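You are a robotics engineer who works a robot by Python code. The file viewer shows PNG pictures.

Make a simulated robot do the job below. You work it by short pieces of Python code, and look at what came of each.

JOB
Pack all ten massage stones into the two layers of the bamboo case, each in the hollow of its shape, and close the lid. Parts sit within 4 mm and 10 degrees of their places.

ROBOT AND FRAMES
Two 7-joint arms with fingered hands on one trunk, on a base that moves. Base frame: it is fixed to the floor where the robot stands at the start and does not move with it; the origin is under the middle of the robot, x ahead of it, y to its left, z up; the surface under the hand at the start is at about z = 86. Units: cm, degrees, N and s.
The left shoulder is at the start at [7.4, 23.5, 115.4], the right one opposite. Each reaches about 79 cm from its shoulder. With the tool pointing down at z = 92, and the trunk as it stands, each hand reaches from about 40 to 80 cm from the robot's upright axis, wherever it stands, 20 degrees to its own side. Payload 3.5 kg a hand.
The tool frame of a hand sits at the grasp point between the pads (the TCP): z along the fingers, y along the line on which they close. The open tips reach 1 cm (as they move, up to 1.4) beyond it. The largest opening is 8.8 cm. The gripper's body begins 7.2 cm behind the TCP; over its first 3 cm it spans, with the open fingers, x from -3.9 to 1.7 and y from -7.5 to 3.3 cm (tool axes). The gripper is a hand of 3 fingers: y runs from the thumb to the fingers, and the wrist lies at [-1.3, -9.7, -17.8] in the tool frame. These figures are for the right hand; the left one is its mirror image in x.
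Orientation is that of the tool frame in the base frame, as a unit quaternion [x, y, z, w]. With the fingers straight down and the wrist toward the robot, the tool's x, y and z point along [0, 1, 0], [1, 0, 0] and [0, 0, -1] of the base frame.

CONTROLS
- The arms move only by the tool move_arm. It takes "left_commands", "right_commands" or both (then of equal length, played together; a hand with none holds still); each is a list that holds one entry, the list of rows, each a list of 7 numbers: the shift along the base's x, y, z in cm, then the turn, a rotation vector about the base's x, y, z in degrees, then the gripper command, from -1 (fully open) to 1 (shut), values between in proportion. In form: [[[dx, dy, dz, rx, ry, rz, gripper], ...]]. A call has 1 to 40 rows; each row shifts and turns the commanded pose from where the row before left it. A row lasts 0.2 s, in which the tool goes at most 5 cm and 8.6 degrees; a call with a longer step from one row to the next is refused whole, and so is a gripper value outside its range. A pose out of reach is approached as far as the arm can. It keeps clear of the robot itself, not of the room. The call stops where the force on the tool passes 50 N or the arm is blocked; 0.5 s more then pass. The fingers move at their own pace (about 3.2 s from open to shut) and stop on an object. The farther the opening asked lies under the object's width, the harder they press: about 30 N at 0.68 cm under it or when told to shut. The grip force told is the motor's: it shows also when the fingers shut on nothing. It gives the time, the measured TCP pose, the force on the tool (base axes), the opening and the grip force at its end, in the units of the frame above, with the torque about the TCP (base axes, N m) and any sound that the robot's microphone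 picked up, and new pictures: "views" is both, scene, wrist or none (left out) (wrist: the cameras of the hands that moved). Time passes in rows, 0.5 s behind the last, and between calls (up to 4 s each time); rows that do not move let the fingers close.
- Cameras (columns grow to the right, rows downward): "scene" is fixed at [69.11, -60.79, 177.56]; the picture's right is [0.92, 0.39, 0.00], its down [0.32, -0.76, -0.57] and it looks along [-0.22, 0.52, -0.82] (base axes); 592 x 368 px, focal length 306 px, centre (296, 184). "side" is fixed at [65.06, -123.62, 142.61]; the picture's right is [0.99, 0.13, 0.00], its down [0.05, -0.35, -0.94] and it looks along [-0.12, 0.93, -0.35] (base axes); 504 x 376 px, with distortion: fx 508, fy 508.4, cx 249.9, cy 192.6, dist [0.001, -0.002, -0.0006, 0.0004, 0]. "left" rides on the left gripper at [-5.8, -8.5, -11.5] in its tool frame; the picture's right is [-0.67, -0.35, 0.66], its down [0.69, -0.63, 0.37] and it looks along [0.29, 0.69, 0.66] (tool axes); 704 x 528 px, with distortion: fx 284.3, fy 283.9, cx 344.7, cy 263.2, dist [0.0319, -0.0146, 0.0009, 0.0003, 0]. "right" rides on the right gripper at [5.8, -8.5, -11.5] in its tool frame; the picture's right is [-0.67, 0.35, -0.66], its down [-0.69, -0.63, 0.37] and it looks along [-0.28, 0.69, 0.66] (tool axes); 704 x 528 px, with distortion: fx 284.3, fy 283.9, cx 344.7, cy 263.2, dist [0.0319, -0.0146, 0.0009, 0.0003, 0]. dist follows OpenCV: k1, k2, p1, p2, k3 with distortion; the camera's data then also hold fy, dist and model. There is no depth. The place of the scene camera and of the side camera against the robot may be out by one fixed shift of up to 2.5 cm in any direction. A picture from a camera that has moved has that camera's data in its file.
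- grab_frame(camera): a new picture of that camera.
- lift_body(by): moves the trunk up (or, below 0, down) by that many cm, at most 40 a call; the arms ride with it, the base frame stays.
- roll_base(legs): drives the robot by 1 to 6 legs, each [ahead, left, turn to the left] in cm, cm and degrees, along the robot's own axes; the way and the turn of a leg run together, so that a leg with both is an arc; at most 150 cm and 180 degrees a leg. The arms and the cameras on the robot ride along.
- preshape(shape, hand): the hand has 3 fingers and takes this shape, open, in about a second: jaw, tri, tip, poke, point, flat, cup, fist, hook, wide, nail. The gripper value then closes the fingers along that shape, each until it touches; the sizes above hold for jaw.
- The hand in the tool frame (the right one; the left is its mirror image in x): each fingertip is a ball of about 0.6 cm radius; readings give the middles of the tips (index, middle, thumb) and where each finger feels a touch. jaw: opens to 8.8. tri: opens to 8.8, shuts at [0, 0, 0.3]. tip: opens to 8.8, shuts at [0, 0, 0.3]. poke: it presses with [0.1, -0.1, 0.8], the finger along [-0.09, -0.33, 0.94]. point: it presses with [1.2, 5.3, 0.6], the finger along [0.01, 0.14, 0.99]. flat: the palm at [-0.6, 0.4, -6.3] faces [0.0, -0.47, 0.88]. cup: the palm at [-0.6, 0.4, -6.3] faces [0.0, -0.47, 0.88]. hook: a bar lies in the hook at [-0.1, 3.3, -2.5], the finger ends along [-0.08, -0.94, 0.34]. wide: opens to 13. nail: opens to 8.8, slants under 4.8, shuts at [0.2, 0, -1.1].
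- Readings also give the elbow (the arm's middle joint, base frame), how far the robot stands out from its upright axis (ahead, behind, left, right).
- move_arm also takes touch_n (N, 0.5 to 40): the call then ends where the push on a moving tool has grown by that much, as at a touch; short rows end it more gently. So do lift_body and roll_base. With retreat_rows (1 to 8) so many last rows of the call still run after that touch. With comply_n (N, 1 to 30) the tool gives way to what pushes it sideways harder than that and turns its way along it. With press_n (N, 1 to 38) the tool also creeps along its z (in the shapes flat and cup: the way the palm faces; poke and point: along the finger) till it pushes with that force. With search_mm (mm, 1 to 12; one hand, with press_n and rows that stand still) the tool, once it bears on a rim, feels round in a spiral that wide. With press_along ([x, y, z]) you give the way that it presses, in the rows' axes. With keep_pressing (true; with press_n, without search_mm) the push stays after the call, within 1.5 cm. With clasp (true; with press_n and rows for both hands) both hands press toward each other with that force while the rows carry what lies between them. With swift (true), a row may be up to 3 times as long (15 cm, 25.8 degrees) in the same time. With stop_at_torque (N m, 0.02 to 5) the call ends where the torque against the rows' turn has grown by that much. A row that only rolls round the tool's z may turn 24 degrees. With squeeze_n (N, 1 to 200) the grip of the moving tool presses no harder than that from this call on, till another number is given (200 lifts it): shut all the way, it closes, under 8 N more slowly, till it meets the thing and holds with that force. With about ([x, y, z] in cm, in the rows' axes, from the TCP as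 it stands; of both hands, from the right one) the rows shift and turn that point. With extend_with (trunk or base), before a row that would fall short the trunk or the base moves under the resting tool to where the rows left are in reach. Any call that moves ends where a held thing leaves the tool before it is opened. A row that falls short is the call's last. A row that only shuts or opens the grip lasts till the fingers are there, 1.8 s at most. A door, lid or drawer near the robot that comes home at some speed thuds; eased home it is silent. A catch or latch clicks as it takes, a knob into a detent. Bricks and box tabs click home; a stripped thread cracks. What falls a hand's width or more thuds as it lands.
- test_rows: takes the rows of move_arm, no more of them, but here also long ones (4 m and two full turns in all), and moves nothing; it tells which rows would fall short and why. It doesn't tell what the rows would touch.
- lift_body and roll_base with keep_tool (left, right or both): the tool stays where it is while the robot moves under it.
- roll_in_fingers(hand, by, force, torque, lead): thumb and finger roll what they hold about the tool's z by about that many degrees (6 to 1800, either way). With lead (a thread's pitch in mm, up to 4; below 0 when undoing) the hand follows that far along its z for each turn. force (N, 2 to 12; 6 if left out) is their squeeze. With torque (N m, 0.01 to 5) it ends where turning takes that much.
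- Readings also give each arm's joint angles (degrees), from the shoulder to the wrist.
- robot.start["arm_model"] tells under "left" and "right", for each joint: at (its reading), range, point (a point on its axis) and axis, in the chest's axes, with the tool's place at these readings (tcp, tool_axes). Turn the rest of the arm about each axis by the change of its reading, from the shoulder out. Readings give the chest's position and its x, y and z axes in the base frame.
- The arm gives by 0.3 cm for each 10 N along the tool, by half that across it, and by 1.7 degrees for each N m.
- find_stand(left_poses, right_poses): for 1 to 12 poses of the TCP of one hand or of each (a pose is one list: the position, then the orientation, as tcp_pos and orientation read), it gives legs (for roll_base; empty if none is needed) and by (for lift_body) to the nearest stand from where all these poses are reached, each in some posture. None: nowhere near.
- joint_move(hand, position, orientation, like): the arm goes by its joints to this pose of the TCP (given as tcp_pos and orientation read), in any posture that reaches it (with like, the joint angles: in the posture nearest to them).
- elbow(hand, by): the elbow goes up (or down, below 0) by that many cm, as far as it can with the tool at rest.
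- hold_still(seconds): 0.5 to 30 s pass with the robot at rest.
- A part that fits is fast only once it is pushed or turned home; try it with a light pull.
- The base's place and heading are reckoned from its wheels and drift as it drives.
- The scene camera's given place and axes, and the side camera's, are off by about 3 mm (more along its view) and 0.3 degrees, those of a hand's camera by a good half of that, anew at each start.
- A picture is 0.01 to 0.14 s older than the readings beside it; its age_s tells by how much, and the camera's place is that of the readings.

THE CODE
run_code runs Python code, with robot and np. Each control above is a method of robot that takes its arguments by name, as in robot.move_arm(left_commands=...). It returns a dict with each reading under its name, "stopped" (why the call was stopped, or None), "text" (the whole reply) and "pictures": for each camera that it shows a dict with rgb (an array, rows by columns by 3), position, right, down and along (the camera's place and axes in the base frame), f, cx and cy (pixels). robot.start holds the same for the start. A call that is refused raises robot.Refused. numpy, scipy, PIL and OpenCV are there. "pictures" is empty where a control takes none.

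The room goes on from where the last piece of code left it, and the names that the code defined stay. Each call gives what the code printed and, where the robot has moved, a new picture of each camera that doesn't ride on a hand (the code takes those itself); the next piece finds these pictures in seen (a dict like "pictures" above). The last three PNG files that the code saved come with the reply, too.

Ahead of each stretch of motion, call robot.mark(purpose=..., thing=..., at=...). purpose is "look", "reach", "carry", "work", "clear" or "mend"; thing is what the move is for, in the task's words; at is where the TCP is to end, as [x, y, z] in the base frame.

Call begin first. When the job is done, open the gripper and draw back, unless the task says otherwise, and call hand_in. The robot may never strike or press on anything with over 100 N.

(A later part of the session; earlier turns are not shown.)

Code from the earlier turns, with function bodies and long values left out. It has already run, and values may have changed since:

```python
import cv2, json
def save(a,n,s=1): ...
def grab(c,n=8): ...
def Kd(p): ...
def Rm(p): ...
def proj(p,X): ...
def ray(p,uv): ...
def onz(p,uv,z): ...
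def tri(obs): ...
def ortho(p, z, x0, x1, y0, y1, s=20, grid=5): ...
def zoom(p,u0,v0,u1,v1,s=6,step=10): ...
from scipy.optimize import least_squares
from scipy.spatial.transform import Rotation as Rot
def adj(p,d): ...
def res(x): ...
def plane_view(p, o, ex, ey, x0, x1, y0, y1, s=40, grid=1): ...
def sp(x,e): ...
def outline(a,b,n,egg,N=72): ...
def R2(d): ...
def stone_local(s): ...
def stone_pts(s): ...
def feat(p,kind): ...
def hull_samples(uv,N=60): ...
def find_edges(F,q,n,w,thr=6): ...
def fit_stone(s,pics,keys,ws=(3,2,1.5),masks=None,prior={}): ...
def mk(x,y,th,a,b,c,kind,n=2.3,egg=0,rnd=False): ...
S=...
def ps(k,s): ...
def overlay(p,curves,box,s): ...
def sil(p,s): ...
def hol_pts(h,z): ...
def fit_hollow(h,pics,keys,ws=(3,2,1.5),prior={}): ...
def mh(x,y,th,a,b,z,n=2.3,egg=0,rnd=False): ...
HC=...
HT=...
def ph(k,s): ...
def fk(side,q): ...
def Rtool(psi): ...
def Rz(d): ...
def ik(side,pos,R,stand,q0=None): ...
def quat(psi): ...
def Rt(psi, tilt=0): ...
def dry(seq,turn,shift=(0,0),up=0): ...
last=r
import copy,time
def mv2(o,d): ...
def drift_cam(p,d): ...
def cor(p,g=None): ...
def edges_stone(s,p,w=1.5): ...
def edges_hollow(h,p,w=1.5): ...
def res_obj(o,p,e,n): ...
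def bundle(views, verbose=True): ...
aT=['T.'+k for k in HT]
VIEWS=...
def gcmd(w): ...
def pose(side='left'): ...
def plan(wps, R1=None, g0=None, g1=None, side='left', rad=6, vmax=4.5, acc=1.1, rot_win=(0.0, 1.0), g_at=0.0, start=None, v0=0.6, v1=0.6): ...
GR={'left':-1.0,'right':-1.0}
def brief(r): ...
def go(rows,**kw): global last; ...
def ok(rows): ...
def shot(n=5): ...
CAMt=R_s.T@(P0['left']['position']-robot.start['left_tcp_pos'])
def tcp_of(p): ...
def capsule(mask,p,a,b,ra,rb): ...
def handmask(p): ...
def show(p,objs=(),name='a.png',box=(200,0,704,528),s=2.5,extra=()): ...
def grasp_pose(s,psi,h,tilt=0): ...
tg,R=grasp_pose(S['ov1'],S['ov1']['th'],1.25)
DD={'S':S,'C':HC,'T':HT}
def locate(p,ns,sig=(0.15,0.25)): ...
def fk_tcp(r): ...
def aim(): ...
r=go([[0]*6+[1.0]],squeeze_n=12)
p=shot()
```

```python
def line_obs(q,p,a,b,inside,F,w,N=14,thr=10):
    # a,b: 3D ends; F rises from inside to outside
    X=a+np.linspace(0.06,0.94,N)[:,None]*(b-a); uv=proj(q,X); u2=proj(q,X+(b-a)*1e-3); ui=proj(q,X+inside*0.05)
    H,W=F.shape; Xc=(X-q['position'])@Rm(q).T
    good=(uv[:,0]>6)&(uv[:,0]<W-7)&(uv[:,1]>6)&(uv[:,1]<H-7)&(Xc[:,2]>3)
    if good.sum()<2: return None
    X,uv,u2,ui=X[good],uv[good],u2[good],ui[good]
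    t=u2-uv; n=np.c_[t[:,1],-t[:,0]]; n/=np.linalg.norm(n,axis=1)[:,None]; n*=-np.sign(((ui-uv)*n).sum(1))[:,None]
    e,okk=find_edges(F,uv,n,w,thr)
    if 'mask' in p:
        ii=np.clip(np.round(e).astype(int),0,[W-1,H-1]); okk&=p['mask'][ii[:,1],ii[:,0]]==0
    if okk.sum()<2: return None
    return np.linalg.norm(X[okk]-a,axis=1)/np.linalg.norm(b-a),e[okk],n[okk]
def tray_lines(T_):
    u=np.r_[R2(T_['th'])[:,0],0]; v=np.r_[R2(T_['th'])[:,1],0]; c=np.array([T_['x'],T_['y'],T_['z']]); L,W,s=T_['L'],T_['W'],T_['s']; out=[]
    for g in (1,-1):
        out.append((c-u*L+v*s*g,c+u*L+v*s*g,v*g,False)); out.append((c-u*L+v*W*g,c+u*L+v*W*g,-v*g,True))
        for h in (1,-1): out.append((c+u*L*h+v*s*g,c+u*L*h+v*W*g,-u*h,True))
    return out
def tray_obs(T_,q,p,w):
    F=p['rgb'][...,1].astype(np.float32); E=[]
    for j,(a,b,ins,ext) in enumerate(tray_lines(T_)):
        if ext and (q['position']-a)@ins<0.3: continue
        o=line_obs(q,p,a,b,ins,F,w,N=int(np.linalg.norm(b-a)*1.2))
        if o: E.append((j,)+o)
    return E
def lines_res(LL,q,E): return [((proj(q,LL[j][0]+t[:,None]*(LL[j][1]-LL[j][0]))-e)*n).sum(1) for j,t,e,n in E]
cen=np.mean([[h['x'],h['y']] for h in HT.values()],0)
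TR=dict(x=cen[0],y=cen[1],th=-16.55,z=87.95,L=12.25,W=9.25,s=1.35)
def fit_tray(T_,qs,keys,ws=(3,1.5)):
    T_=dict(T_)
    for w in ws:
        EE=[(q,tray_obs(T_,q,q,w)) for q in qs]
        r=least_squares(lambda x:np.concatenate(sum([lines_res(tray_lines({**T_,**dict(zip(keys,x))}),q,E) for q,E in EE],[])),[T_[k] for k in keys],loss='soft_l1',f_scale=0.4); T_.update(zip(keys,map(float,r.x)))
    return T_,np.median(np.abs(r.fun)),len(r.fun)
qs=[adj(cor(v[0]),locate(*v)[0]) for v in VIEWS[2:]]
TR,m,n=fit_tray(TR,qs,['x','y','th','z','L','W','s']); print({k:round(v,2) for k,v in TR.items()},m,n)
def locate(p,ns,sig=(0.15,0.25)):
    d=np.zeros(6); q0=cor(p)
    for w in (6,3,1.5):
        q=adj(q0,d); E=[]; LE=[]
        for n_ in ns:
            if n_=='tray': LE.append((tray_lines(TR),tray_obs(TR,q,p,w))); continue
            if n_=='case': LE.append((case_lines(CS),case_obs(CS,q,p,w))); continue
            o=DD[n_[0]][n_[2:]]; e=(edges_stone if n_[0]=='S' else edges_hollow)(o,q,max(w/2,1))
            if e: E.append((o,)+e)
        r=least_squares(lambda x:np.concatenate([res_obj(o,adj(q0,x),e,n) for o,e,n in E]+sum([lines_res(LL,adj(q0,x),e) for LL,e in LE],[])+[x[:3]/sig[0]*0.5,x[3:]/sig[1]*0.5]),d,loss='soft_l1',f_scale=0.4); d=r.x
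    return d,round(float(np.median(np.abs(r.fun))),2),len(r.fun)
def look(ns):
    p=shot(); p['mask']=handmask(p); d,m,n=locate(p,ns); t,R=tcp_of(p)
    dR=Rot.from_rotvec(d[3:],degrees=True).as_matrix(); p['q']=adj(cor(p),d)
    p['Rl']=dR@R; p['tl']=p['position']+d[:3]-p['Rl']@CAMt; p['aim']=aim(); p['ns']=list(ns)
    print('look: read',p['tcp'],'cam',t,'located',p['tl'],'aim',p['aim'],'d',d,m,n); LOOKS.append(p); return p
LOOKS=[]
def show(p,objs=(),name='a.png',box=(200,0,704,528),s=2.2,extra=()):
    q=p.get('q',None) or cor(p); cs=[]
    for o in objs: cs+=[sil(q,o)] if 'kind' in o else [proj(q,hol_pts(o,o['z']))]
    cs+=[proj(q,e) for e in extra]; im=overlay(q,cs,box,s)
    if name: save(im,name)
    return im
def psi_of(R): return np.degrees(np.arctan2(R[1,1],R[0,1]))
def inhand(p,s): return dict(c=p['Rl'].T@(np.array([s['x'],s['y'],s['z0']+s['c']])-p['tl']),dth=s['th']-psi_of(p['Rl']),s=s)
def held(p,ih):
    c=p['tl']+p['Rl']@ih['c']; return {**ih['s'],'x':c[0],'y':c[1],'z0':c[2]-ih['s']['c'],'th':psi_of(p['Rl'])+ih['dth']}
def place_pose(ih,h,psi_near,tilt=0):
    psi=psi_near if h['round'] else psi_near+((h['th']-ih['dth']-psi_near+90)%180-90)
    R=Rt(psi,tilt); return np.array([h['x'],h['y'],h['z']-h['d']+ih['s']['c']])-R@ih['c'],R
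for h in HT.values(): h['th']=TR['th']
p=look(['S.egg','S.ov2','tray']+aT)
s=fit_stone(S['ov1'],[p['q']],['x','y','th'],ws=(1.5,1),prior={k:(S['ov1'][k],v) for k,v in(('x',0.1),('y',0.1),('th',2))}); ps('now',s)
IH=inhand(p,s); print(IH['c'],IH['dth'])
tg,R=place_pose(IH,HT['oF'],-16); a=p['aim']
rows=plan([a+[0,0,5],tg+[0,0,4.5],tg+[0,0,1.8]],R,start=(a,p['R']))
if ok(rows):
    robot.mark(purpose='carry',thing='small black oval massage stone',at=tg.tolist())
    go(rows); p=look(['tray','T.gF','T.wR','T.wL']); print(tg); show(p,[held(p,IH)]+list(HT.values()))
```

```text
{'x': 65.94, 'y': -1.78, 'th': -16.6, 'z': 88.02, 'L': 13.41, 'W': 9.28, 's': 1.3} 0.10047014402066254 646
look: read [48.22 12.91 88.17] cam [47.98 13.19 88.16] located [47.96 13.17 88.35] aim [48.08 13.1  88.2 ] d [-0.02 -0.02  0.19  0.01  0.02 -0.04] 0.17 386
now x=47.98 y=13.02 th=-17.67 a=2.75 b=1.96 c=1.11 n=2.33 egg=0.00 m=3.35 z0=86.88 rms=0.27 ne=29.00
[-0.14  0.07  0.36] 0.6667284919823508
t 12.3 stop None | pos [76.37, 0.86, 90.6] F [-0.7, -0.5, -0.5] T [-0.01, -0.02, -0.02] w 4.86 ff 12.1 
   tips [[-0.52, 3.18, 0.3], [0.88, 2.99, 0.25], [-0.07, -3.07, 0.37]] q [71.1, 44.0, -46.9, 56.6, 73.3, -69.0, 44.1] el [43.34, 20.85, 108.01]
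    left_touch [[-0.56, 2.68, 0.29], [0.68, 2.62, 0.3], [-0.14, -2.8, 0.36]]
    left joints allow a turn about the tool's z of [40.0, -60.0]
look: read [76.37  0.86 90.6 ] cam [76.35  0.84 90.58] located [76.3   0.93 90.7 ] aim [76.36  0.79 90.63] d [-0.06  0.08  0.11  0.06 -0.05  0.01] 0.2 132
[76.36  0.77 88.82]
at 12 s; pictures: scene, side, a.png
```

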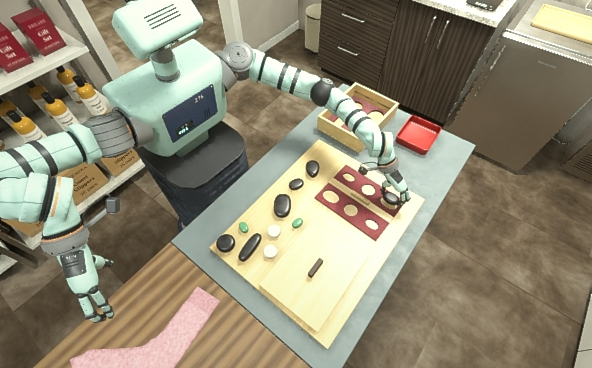

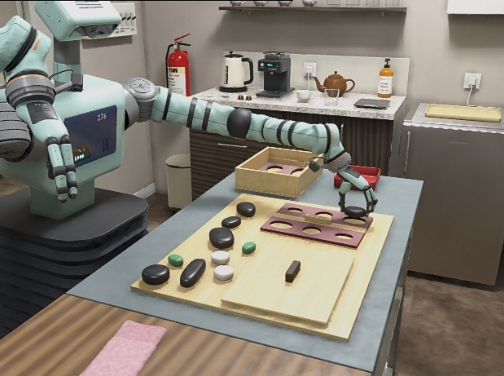

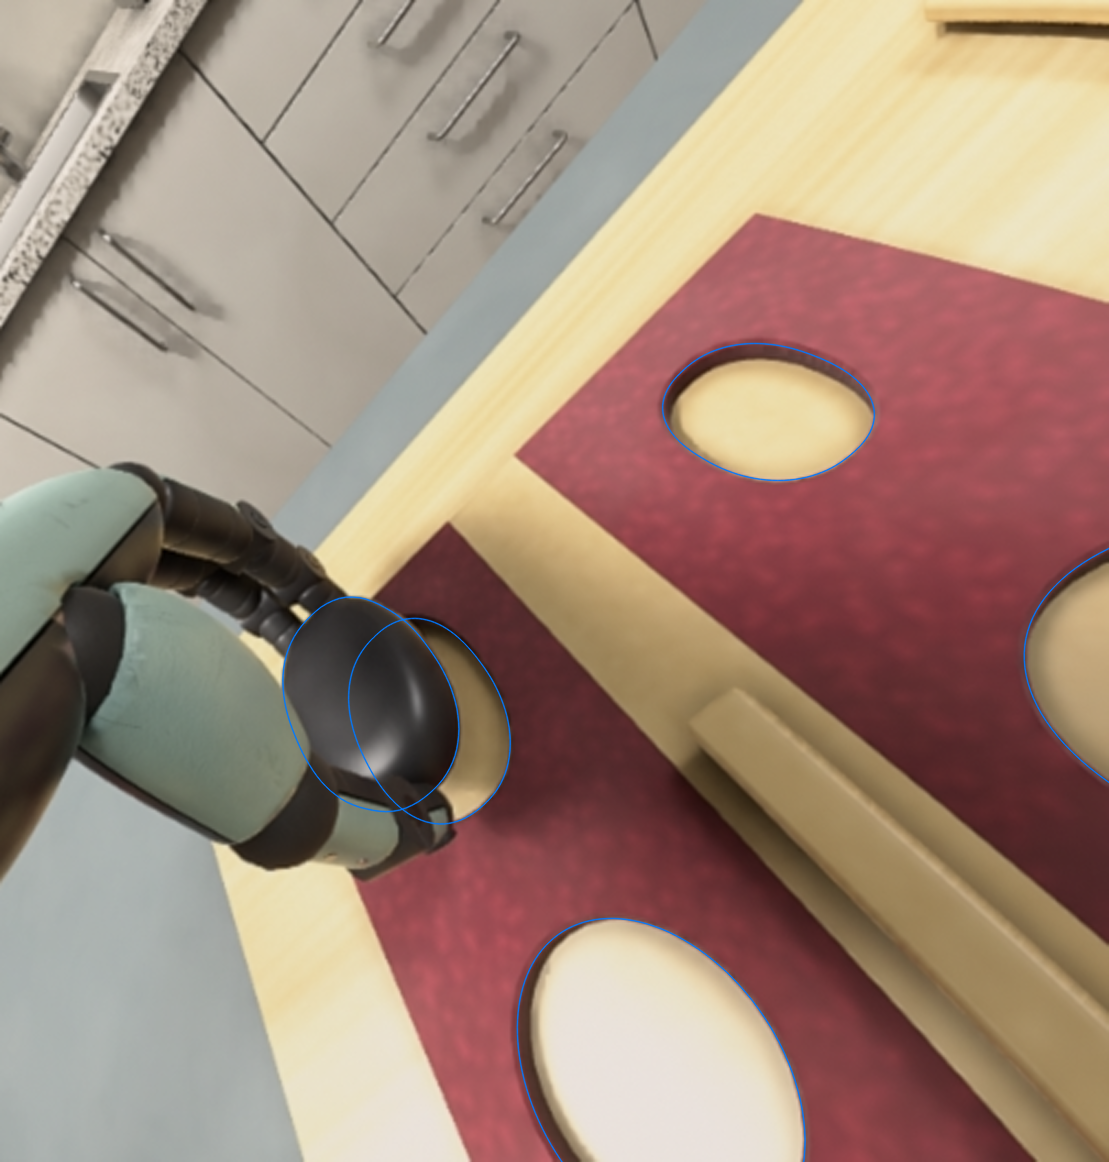

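```python
sh_=TR['L']-12.25; TR['x']+=sh_*np.cos(np.radians(TR['th'])); TR['y']+=sh_*np.sin(np.radians(TR['th'])); TR['L']=12.25; print(TR,cen)
def lower(p,tg,R,extra=0.12,touch=3):
    d=tg-p['tl']; a=p['tl']
    rows=plan([a+[d[0],d[1],d[2]*0.4],tg-[0,0,extra]],R,start=(a,p['Rl']),vmax=0.5,v0=0.5,v1=0.15,acc=0.2,rad=0.3,rot_win=(0,1.0))
    return go(rows,touch_n=touch)
r=lower(p,tg,R)
p=look(['tray','T.gF','T.wR','T.wL']); ps('held',held(p,IH)); ph('hollow',HT['oF']); show(p,[held(p,IH)]+list(HT.values()))
```

```text
{'x': np.float64(67.04617696739004), 'y': np.float64(-2.1147837681380928), 'th': -16.60065622080605, 'z': 88.01624601562074, 'L': 12.25, 'W': 9.282213883110682, 's': 1.300935304557704} [67.03 -2.12]
t 13.9 stop stopped in row 5 (left hand): the force on the tool changed by as much as was asked; the commanded pose now lies on the row's line, as far along as the tool got | pos [76.56, 0.49, 89.18] F [0.4, -0.5, -0.8] T [0.0, -0.02, -0.04] w 4.86 ff 12.1 
   tips [[-0.52, 3.18, 0.3], [1.04, 3.0, 0.24], [-0.07, -3.07, 0.37]] q [70.5, 42.4, -47.3, 54.7, 71.5, -67.1, 44.0] el [42.98, 20.41, 107.12]
    left_touch [[-0.54, 2.81, 0.24], [0.72, 2.75, 0.36], [-0.08, -2.83, 0.32]]
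    left joints allow a turn about the tool's z of [40.0, -60.0]
    stopped in row 5 (left hand) the force on the tool changed by as much as was asked; the commanded pose now lies on the row's line, as far along as the tool got
look: read [76.56  0.49 89.18] cam [76.57  0.43 89.11] located [76.42  0.58 89.2 ] aim [76.4   0.61 89.07] d [-0.11  0.08  0.1   0.23  0.13  0.12] 0.22 124
held x=76.46 y=0.43 th=-16.33 a=2.75 b=1.96 c=1.11 n=2.33 egg=0.00 m=3.35 z0=87.73 rms=0.27 ne=29.00
hollow x=76.39 y=0.62 th=-16.60 a=2.97 b=2.15 z=87.95 d=0.60 n=2.25 egg=0.00 rms=0.09 ne=217.00
at 14 s; pictures: scene, side, a.png
```

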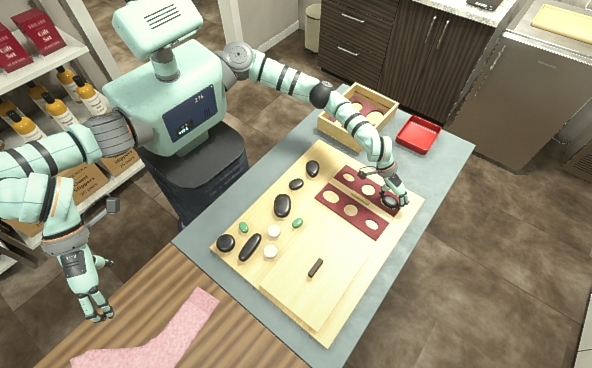

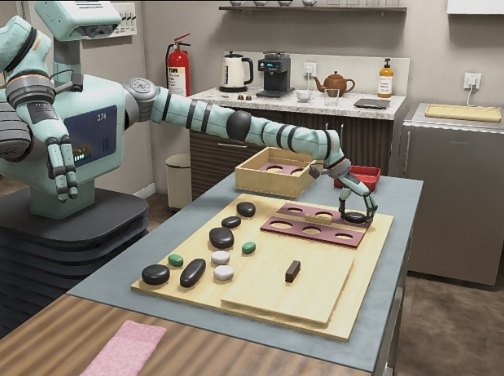

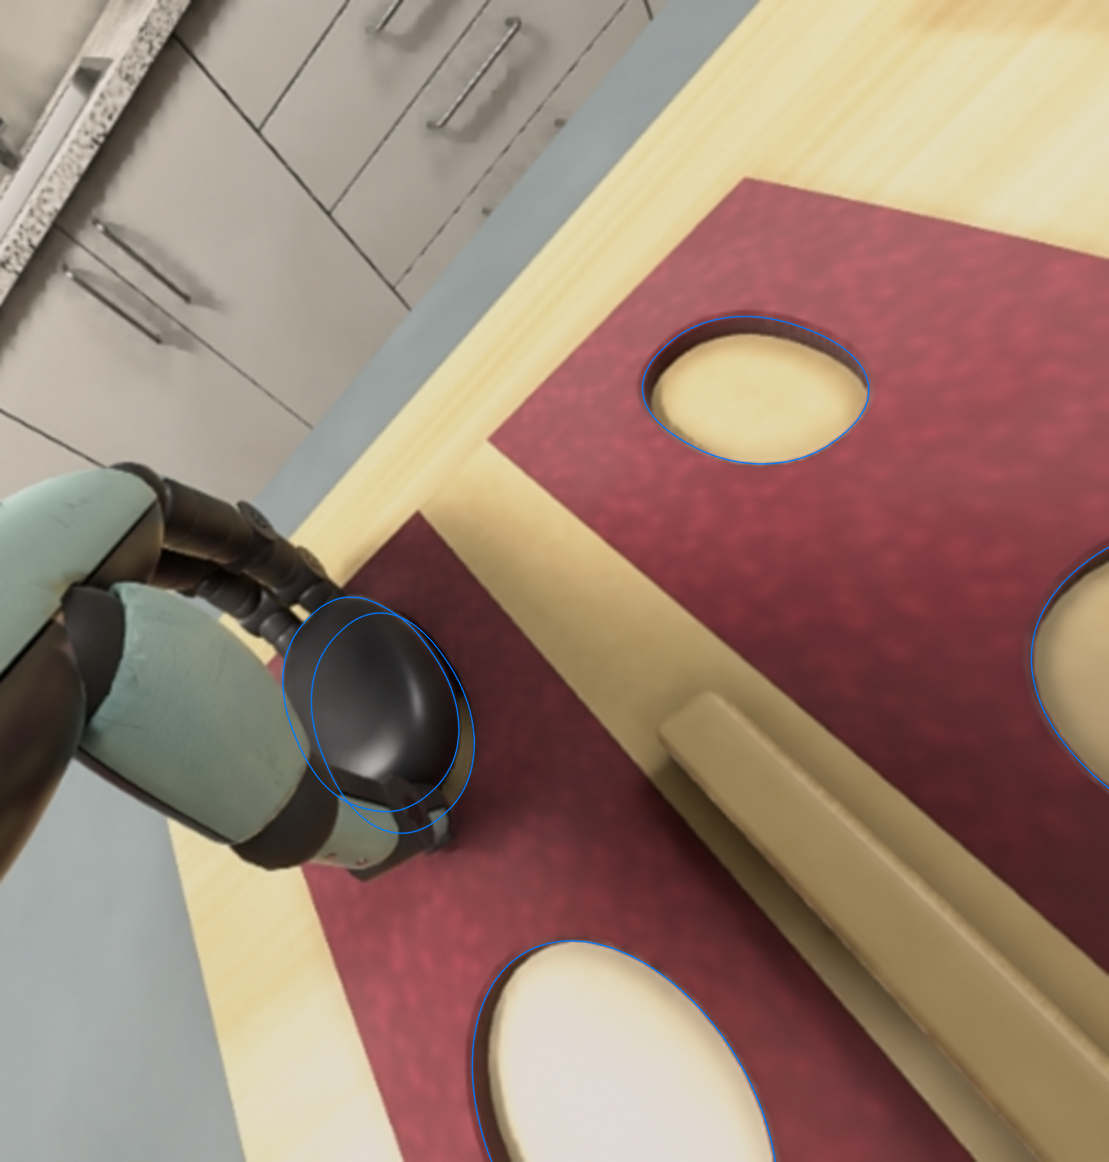

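```python
r=go([[-0.03,0.12,-0.1,0,0,0,1],[0,0,-0.1,0,0,0,1],[0,0,0,0,0,0,1],[0,0,0,0,0,0,1]])
p=look(['tray','T.gF','T.wR','T.wL']); ps('held',held(p,IH)); 
sd=cor(grab('side',8)); save(plane_view(sd,p['tl'],p['Rl'][:,1],[0,0,-1],-8,8,-9,4,60),'b.png')
```

```text
t 14.7 stop None | pos [76.44, 0.58, 89.0] F [-0.6, -0.9, 3.8] T [0.03, 0.02, 0.04] w 4.86 ff 11.9 
   tips [[-0.52, 3.18, 0.3], [0.98, 3.03, 0.27], [-0.02, -3.23, 0.25]] q [70.3, 42.6, -47.2, 54.8, 71.6, -67.0, 43.9] el [43.31, 20.5, 107.11]
    left_mean force [-0.14, -0.66, 3.2]
    left_touch [[-0.5, 2.65, 0.31], [0.81, 2.72, 0.55], [-0.05, -2.91, 0.39]]
    right_mean force [-0.2, -0.11, 0.01]
    left joints allow a turn about the tool's z of [40.0, -60.0]
look: read [76.44  0.58 89.  ] cam [76.4   0.56 89.09] located [76.35  0.73 89.19] aim [76.37  0.7  88.84] d [-0.06  0.15  0.1   0.04 -0.05  0.07] 0.2 125
held x=76.38 y=0.57 th=-16.33 a=2.75 b=1.96 c=1.11 n=2.33 egg=0.00 m=3.35 z0=87.72 rms=0.27 ne=29.00
at 15 s; pictures: scene, side, b.png
```

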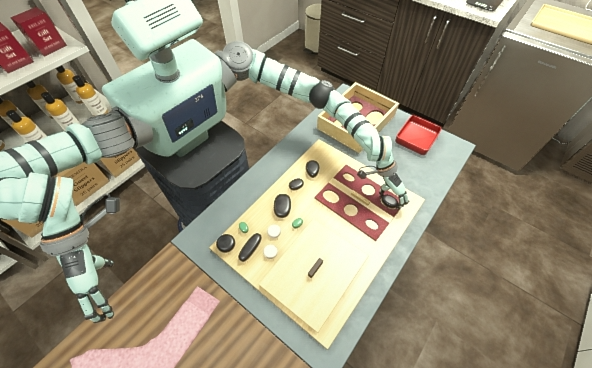

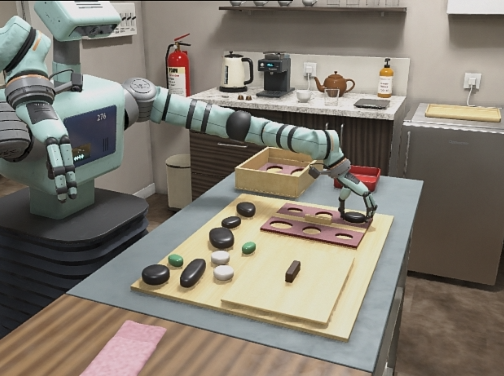

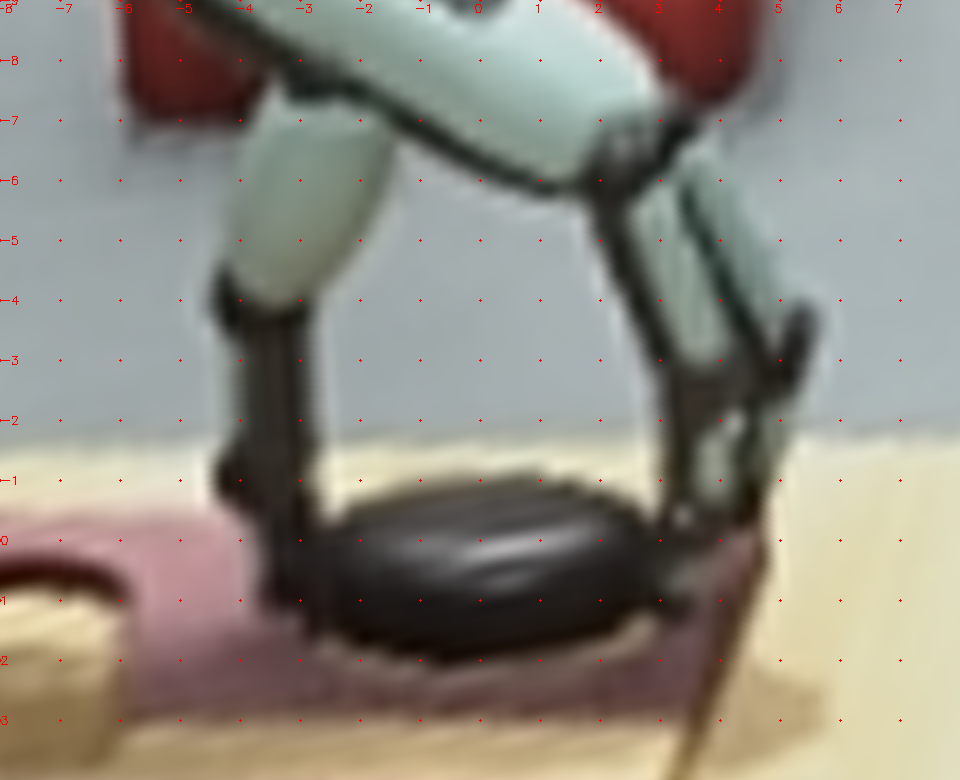

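```python
def leave_and_reach(p,w_rel,s,psi,w_open,thing,prev,h=1.4,up=4.5,pre=0.0,via=(),tilt=0,hover=3.2,rad=6,rot_win=(2.0,1.0),zin=2.0):
    a=p['aim'].copy(); rows=[]
    if pre: rows.append([0,0,pre,0,0,0,GR['left']]); a[2]+=pre
    rows.append([0]*6+[gcmd(w_rel)])
    R=Rt(psi,tilt); tg=np.array([s['x'],s['y'],s['z0']+h])-R@[0.06,0,0.3]
    rows2=plan([a+[0,0,up]]+list(via)+[tg+[0,0,hover+zin],tg+[0,0,hover]],R,g0=gcmd(w_rel),g1=gcmd(w_open),g_at=min(up,4.5)-1.5,start=(a,p['R']),rot_win=rot_win,rad=rad)
    if not ok(rows+rows2): return False
    robot.mark(purpose='clear',thing=prev,at=a.tolist()); go(rows)
    robot.mark(purpose='reach',thing=thing,at=tg.tolist()); go(rows2); return True
def seat(k,h): S[k]={**S[k],'x':h['x'],'y':h['y'],'th':h['th'],'z0':h['z']-h['d']}
S0=copy.deepcopy(S)
if leave_and_reach(p,6.2,S['ov2'],S['ov2']['th']-90,5.5,'second small black oval massage stone','small black oval massage stone',pre=0.25):
    seat('ov1',HT['oF'])
    p=look(['tray','S.big','S.ov2','S.g1','T.gF','T.wR','T.oN']); show(p,list(S.values())+list(HT.values()))
```

```text
t 16.8 stop None | pos [76.42, 0.73, 89.05] F [-0.1, 0.2, -0.3] T [0.0, 0.0, -0.02] w 6.3 ff 0.0 
   tips [[-0.46, 3.68, 0.43], [0.91, 3.69, 0.3], [0.0, -3.85, 0.31]] q [70.2, 42.9, -47.2, 55.4, 71.6, -67.3, 44.2] el [43.11, 20.5, 107.34]
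    left joints allow a turn about the tool's z of [40.0, -60.0]
t 20.2 stop None | pos [44.82, -5.31, 91.71] F [-0.6, -0.4, 0.3] T [0.01, 0.0, 0.0] w 5.57 ff 0.0 
   tips [[-0.49, 3.31, 0.3], [0.89, 3.27, 0.28], [0.08, -3.42, 0.32]] q [57.6, 58.9, -52.3, 134.0, 73.0, -96.8, 92.1] el [39.35, 30.3, 106.28]
    left joints allow a turn about the tool's z of [150.0, -50.0]
look: read [44.82 -5.31 91.71] cam [44.93 -5.2  91.88] located [44.89 -5.11 91.9 ] aim [44.87 -5.24 91.8 ] d [-0.04  0.06  0.01  0.12 -0.03  0.03] 0.23 112
at 20 s; pictures: scene, side, a.png
```

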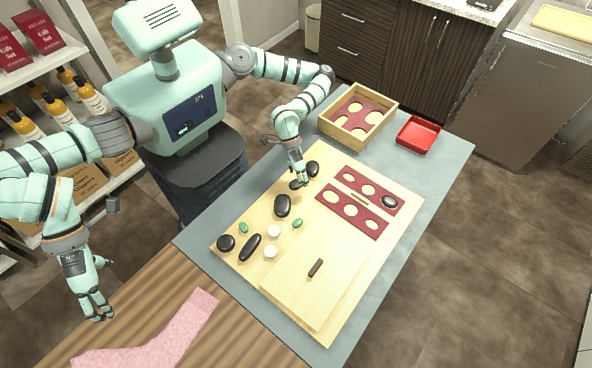

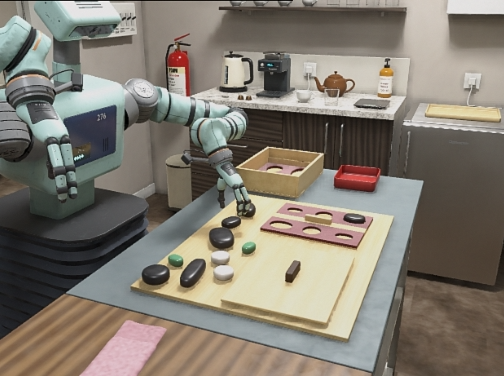

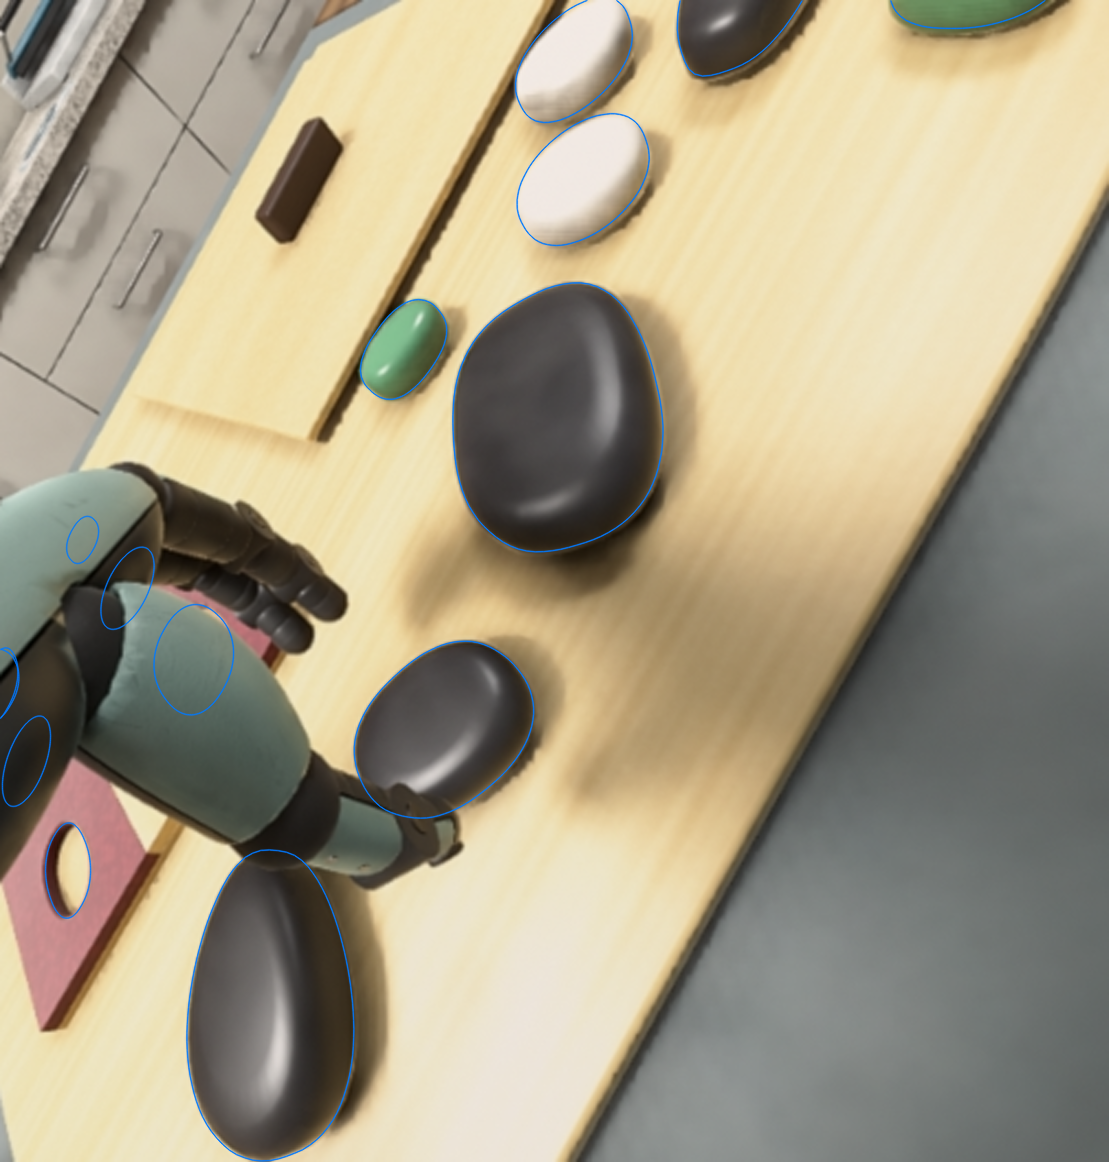

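```python
def check_fixed(items):
    F_=[cor(grab(c,8)) for c in('scene','side')]
    T_,m,n=fit_tray(TR,F_,['x','y','th']); print('tray now',np.array([T_['x']-TR['x'],T_['y']-TR['y'],T_['th']-TR['th']]))
    for k,h in items:
        s=fit_stone({**S[k],'kind':S[k]['kind']+'_felt'},F_,['x','y','z0']+([] if h['round'] else ['th']),ws=(1.5,1))
        print(k,'dx dy dz dth',np.array([s['x']-h['x'],s['y']-h['y'],s['z0']-h['z']+h['d'],s['th']-h['th']]),round(s['rms'],2),s['ne'])
    return F_
_feat=feat
def feat(p,kind):
    a=p['rgb'].astype(np.float32)
    if kind=='black_felt': return a[...,0]*1.5-a[...,1]*0.7
    if kind=='green_felt': return a[...,0]-a[...,1]
    if kind=='white_felt': return -a[...,2]
    return _feat(p,kind)
F_=check_fixed([('ov1',HT['oF'])])
save(overlay(F_[1],[sil(F_[1],S['ov1'])],(300,195,380,240),12),'b.png')
VIEWS.append((p,['S.big','S.ov2','S.g1','S.egg','S.w1','T.gN']))
def take(p,k,psi,h=1.4,tilt=0,sq=12):
    tg,R=grasp_pose(S[k],psi,h,tilt); a=p['tl']; d=tg-a
    rows=plan([a+[d[0],d[1],d[2]*0.45],tg],R,start=(a,p['Rl']),vmax=1.3,acc=0.5,v1=0.2,rad=0.6,rot_win=(0,1.5))
    return go(rows+[[0]*6+[1.0]],squeeze_n=sq)
def in_fingers(k,ns):
    p=look(ns); s0=S[k]; keys=['x','y']+([] if s0['round'] else ['th'])
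    s=fit_stone(s0,[p['q']],keys,ws=(1.5,1),prior={j:(s0[j],3 if j=='th' else 0.15) for j in keys})
    ih=inhand(p,s); print('moved',np.array([s[j]-s0[j] for j in keys]),s['ne'],round(s['rms'],2),'in hand',ih['c'],round(ih['dth'],1)); return p,ih
def carry(p,ih,h,psi,thing,up=4.5,via=(),hover=1.6,zin=2.5,tilt=0,rad=6,rot_win=(2.5,2.0)):
    tg,R=place_pose(ih,h,psi,tilt); a=p['aim']
    rows=plan([a+[0,0,up]]+list(via)+[tg+[0,0,hover+zin],tg+[0,0,hover]],R,start=(a,p['R']),rot_win=rot_win,rad=rad)
    if not ok(rows): return False
    robot.mark(purpose='carry',thing=thing,at=tg.tolist()); r=go(rows); print('target',tg); return r['stopped'] is None
take(p,'ov2',S['ov2']['th']-90)
p,IH=in_fingers('ov2',['S.big','S.egg','S.g1','S.w1'])
if len(last.get('left_touch',[]))==3 and 3.2<last['left_gripper_width']<4.2:
    if carry(p,IH,HT['oN'],-106,'second small black oval massage stone'):
        p=look(['tray','S.big','S.egg','S.g1','T.wR','T.gF']); ps('held',held(p,IH)); show(p,[held(p,IH)]+list(HT.values())+[S['egg'],S['big']])
```

```text
tray now [-0.    0.02  0.11]
ov1 dx dy dz dth [ 0.04  0.31 -0.22  3.82] 0.19 116
t 23.1 stop None | pos [44.87, -5.44, 88.51] F [1.3, -0.2, 0.6] T [-0.01, 0.01, 0.0] w 3.33 ff 12.2 
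   tips [[-0.56, 2.1, 0.3], [0.93, 2.19, 0.33], [0.01, -2.48, 0.18]] q [53.1, 56.7, -54.5, 132.3, 64.8, -94.0, 90.4] el [38.69, 30.04, 103.89]
    left_touch [[-0.51, 1.83, 0.34], [0.88, 1.85, 0.26], [-0.06, -2.14, 0.15]]
    left joints allow a turn about the tool's z of [300.0, -40.0]
look: read [44.87 -5.44 88.51] cam [44.77 -5.41 88.45] located [44.76 -5.32 88.62] aim [44.85 -5.45 88.52] d [-0.06  0.01  0.13  0.22 -0.22  0.17] 0.4 128
moved [-0.02 -0.01 -0.08] 23 0.21 in hand [0.15 0.01 0.64] 89.8
t 26.2 stop None | pos [57.44, -4.74, 90.82] F [0.3, 0.8, -1.4] T [-0.02, 0.05, 0.0] w 3.24 ff 12.4 
   tips [[-0.49, 2.06, 0.28], [0.91, 2.1, 0.35], [-0.08, -2.57, 0.3]] q [63.4, 49.9, -44.3, 79.6, 126.6, -89.2, -29.8] el [41.48, 25.19, 106.51]
    left_touch [[-0.51, 1.72, 0.27], [0.8, 1.69, 0.48], [0.05, -2.2, 0.36]]
    left joints allow a turn about the tool's z of [70.0, -140.0]
target [57.54 -4.8  89.09]
look: read [57.44 -4.74 90.82] cam [57.55 -4.69 90.77] located [57.53 -4.57 90.83] aim [57.48 -4.79 90.65] d [-0.04  0.13  0.05 -0.06 -0.    0.1 ] 0.14 218
held x=57.67 y=-4.62 th=-16.45 a=2.75 b=1.96 c=1.11 n=2.33 egg=0.00 m=3.35 z0=89.08 rms=0.21 ne=23.00
at 26 s; pictures: scene, side, b.png, a.png
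```

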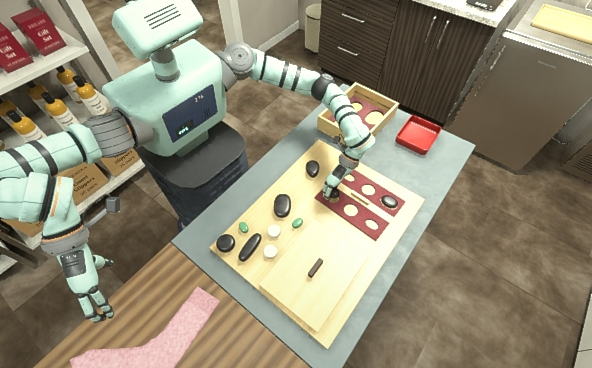

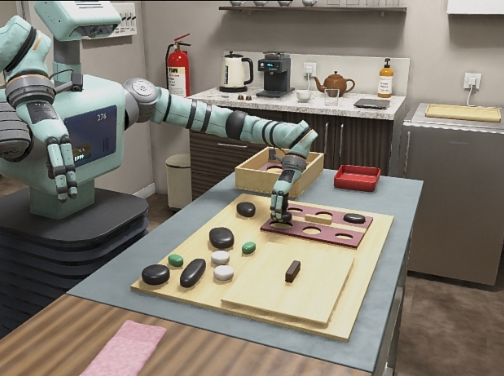

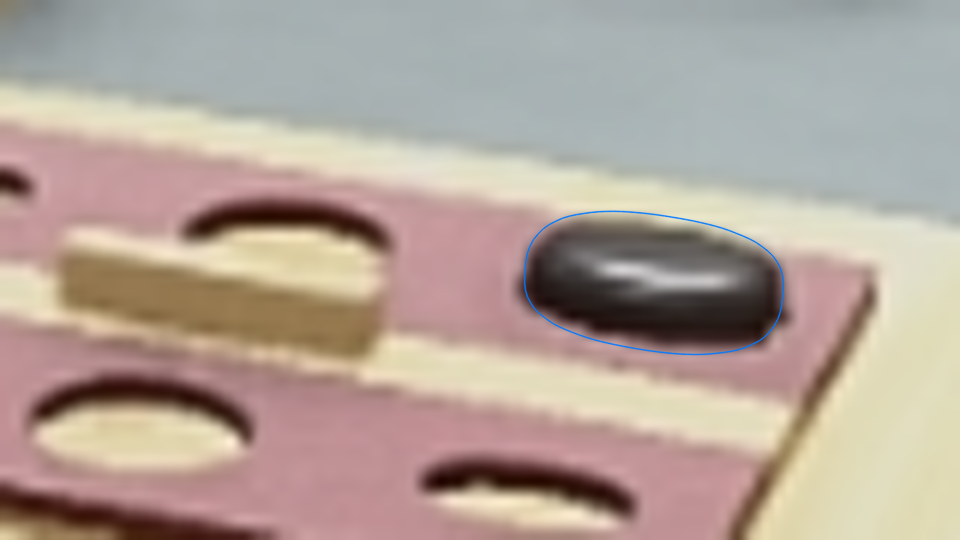

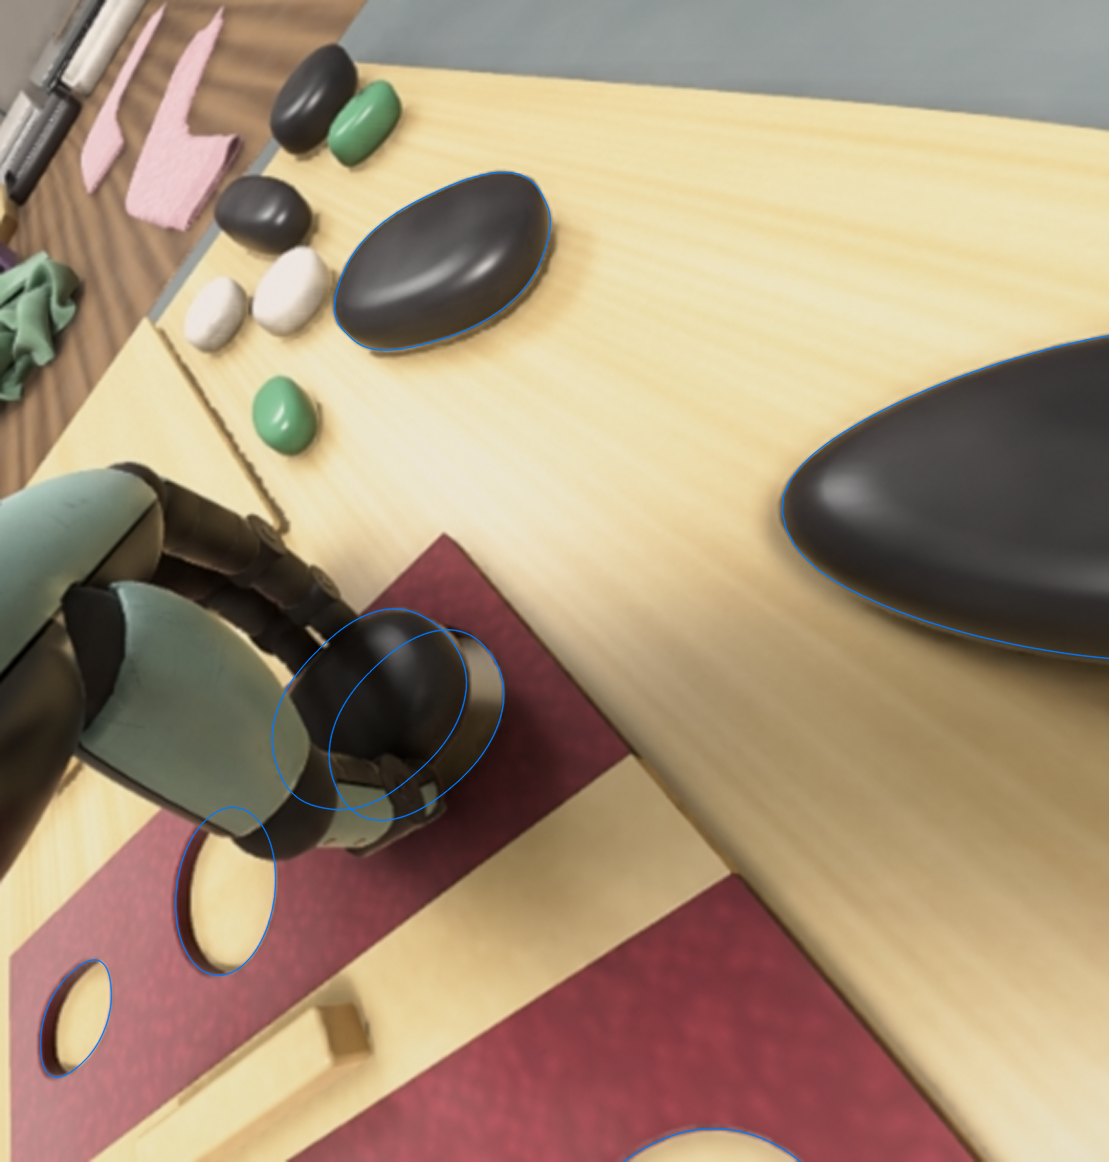

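```python
_aim=aim; OFF=np.array([-0.03,0.11,0.12])
def aim(): return _aim()+OFF
def lower(p,tg,R,extra=0.0,touch=None):
    d=tg-p['tl']; a=p['tl']
    rows=plan([a+[d[0],d[1],d[2]*0.35],tg-[0,0,extra]],R,start=(a,p['Rl']),vmax=0.6,v0=0.5,v1=0.1,acc=0.2,rad=0.3,rot_win=(0,1.0))
    rows+=[[0]*6+[GR['left']]]*2
    return go(rows,**({'touch_n':touch} if touch else {}))
VIEWS.append((p,['S.big','S.egg','S.g1','T.wR','T.gF']))
tg,R=place_pose(IH,HT['oN'],-106)
r=lower(p,tg,R,extra=-0.05,touch=6)
p=look(p['ns']); ps('held',held(p,IH)); ph('hollow',HT['oN']); show(p,[held(p,IH)]+list(HT.values()))
```

```text
t 27.6 stop None | pos [57.56, -4.96, 89.13] F [0.7, -0.4, 2.1] T [0.0, 0.03, 0.02] w 3.24 ff 11.7 
   tips [[-0.49, 2.06, 0.28], [0.91, 2.1, 0.35], [-0.08, -2.57, 0.3]] q [62.4, 48.4, -44.5, 77.7, 125.5, -88.6, -31.8] el [41.62, 24.76, 105.22]
    left_mean force [0.62, 0.35, 1.18]
    left_touch [[-0.44, 1.77, 0.38], [0.78, 1.68, 0.44], [-0.16, -2.22, 0.26]]
    right_mean force [0.05, 0.03, -0.23]
    left joints allow a turn about the tool's z of [80.0, -140.0]
look: read [57.56 -4.96 89.13] cam [57.64 -4.88 89.14] located [57.6  -4.78 89.22] aim [57.46 -4.9  89.09] d [-0.05  0.13  0.05 -0.17  0.04  0.07] 0.18 211
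held x=57.73 y=-4.83 th=-16.85 a=2.75 b=1.96 c=1.11 n=2.33 egg=0.00 m=3.35 z0=87.47 rms=0.21 ne=23.00
hollow x=57.68 y=-4.85 th=-16.60 a=2.97 b=2.15 z=87.95 d=0.60 n=2.25 egg=0.00 rms=0.11 ne=199.00
at 28 s; pictures: scene, side, a.png
```

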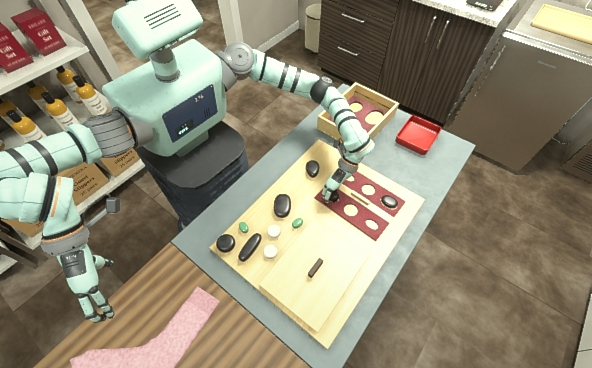

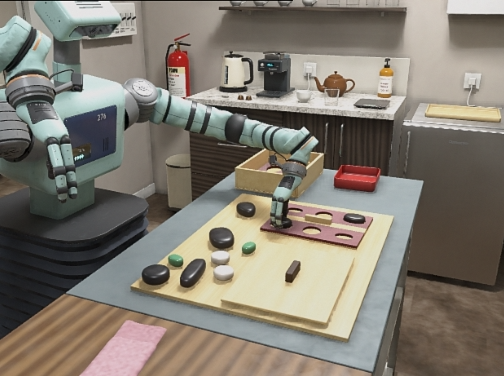

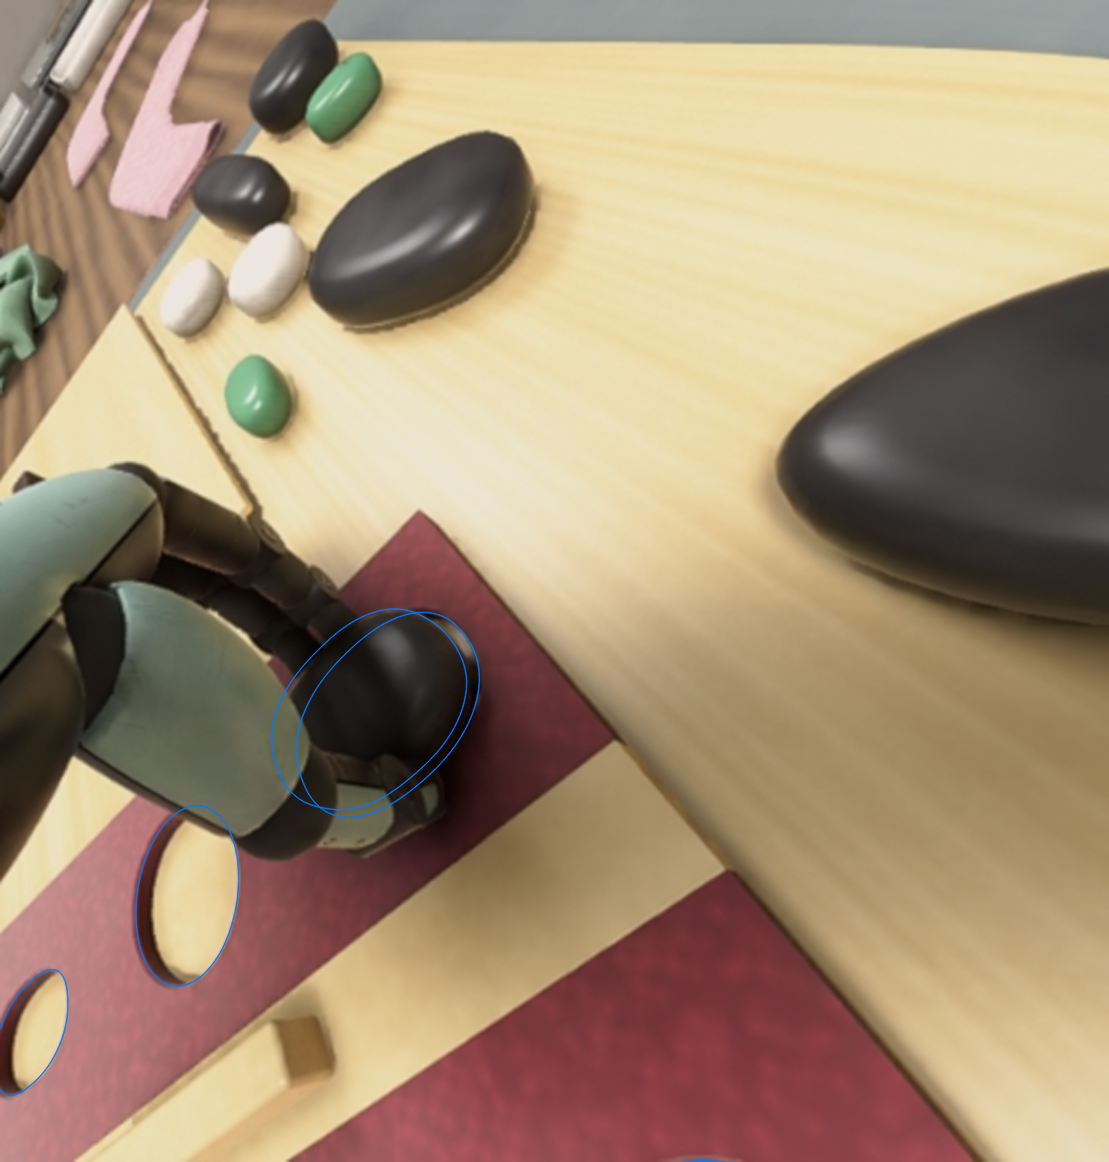

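```python
if leave_and_reach(p,4.5,S['w2'],-103,5.5,'white round massage stone','second small black oval massage stone',pre=0.1):
    seat('ov2',HT['oN'])
    p=look(['S.long','S.rnd','S.g2','S.w2']); show(p,list(S.values()))
```

```text
t 29.3 stop None | pos [57.54, -4.96, 89.15] F [-0.5, 0.6, 1.3] T [0.03, 0.03, -0.02] w 4.6 ff 11.6 
   tips [[-0.51, 2.8, 0.29], [0.99, 3.12, 0.3], [0.06, -2.77, 0.31]] q [62.4, 48.4, -44.5, 77.8, 125.5, -88.6, -31.8] el [41.62, 24.76, 105.22]
    left_touch [None, [0.62, 3.14, 1.0], [-0.21, -3.01, 0.92]]
    left joints allow a turn about the tool's z of [80.0, -140.0]
t 31.9 stop None | pos [47.83, -31.2, 91.68] F [-0.1, 0.4, 1.0] T [0.04, -0.01, -0.02] w 5.31 ff 0.2 
   tips [[-0.52, 3.32, 0.33], [1.0, 3.32, 0.33], [-0.02, -3.48, 0.17]] q [81.1, 15.5, -55.5, 63.6, 106.3, -75.8, -9.1] el [41.02, 4.99, 107.64]
    left joints allow a turn about the tool's z of [30.0, -130.0]
look: read [ 47.83 -31.2   91.68] cam [ 47.72 -31.15  91.64] located [ 47.87 -31.03  91.74] aim [ 47.75 -31.05  91.81] d [ 0.15  0.16  0.06 -0.28  0.19  0.24] 0.38 150
code7:31: RuntimeWarning: invalid value encountered in divide
  tg=np.roll(q,-1,0)-np.roll(q,1,0); n=np.c_[tg[:,1],-tg[:,0]]; n/=np.linalg.norm(n,axis=1)[:,None]
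at 32 s; pictures: scene, side, a.png
```

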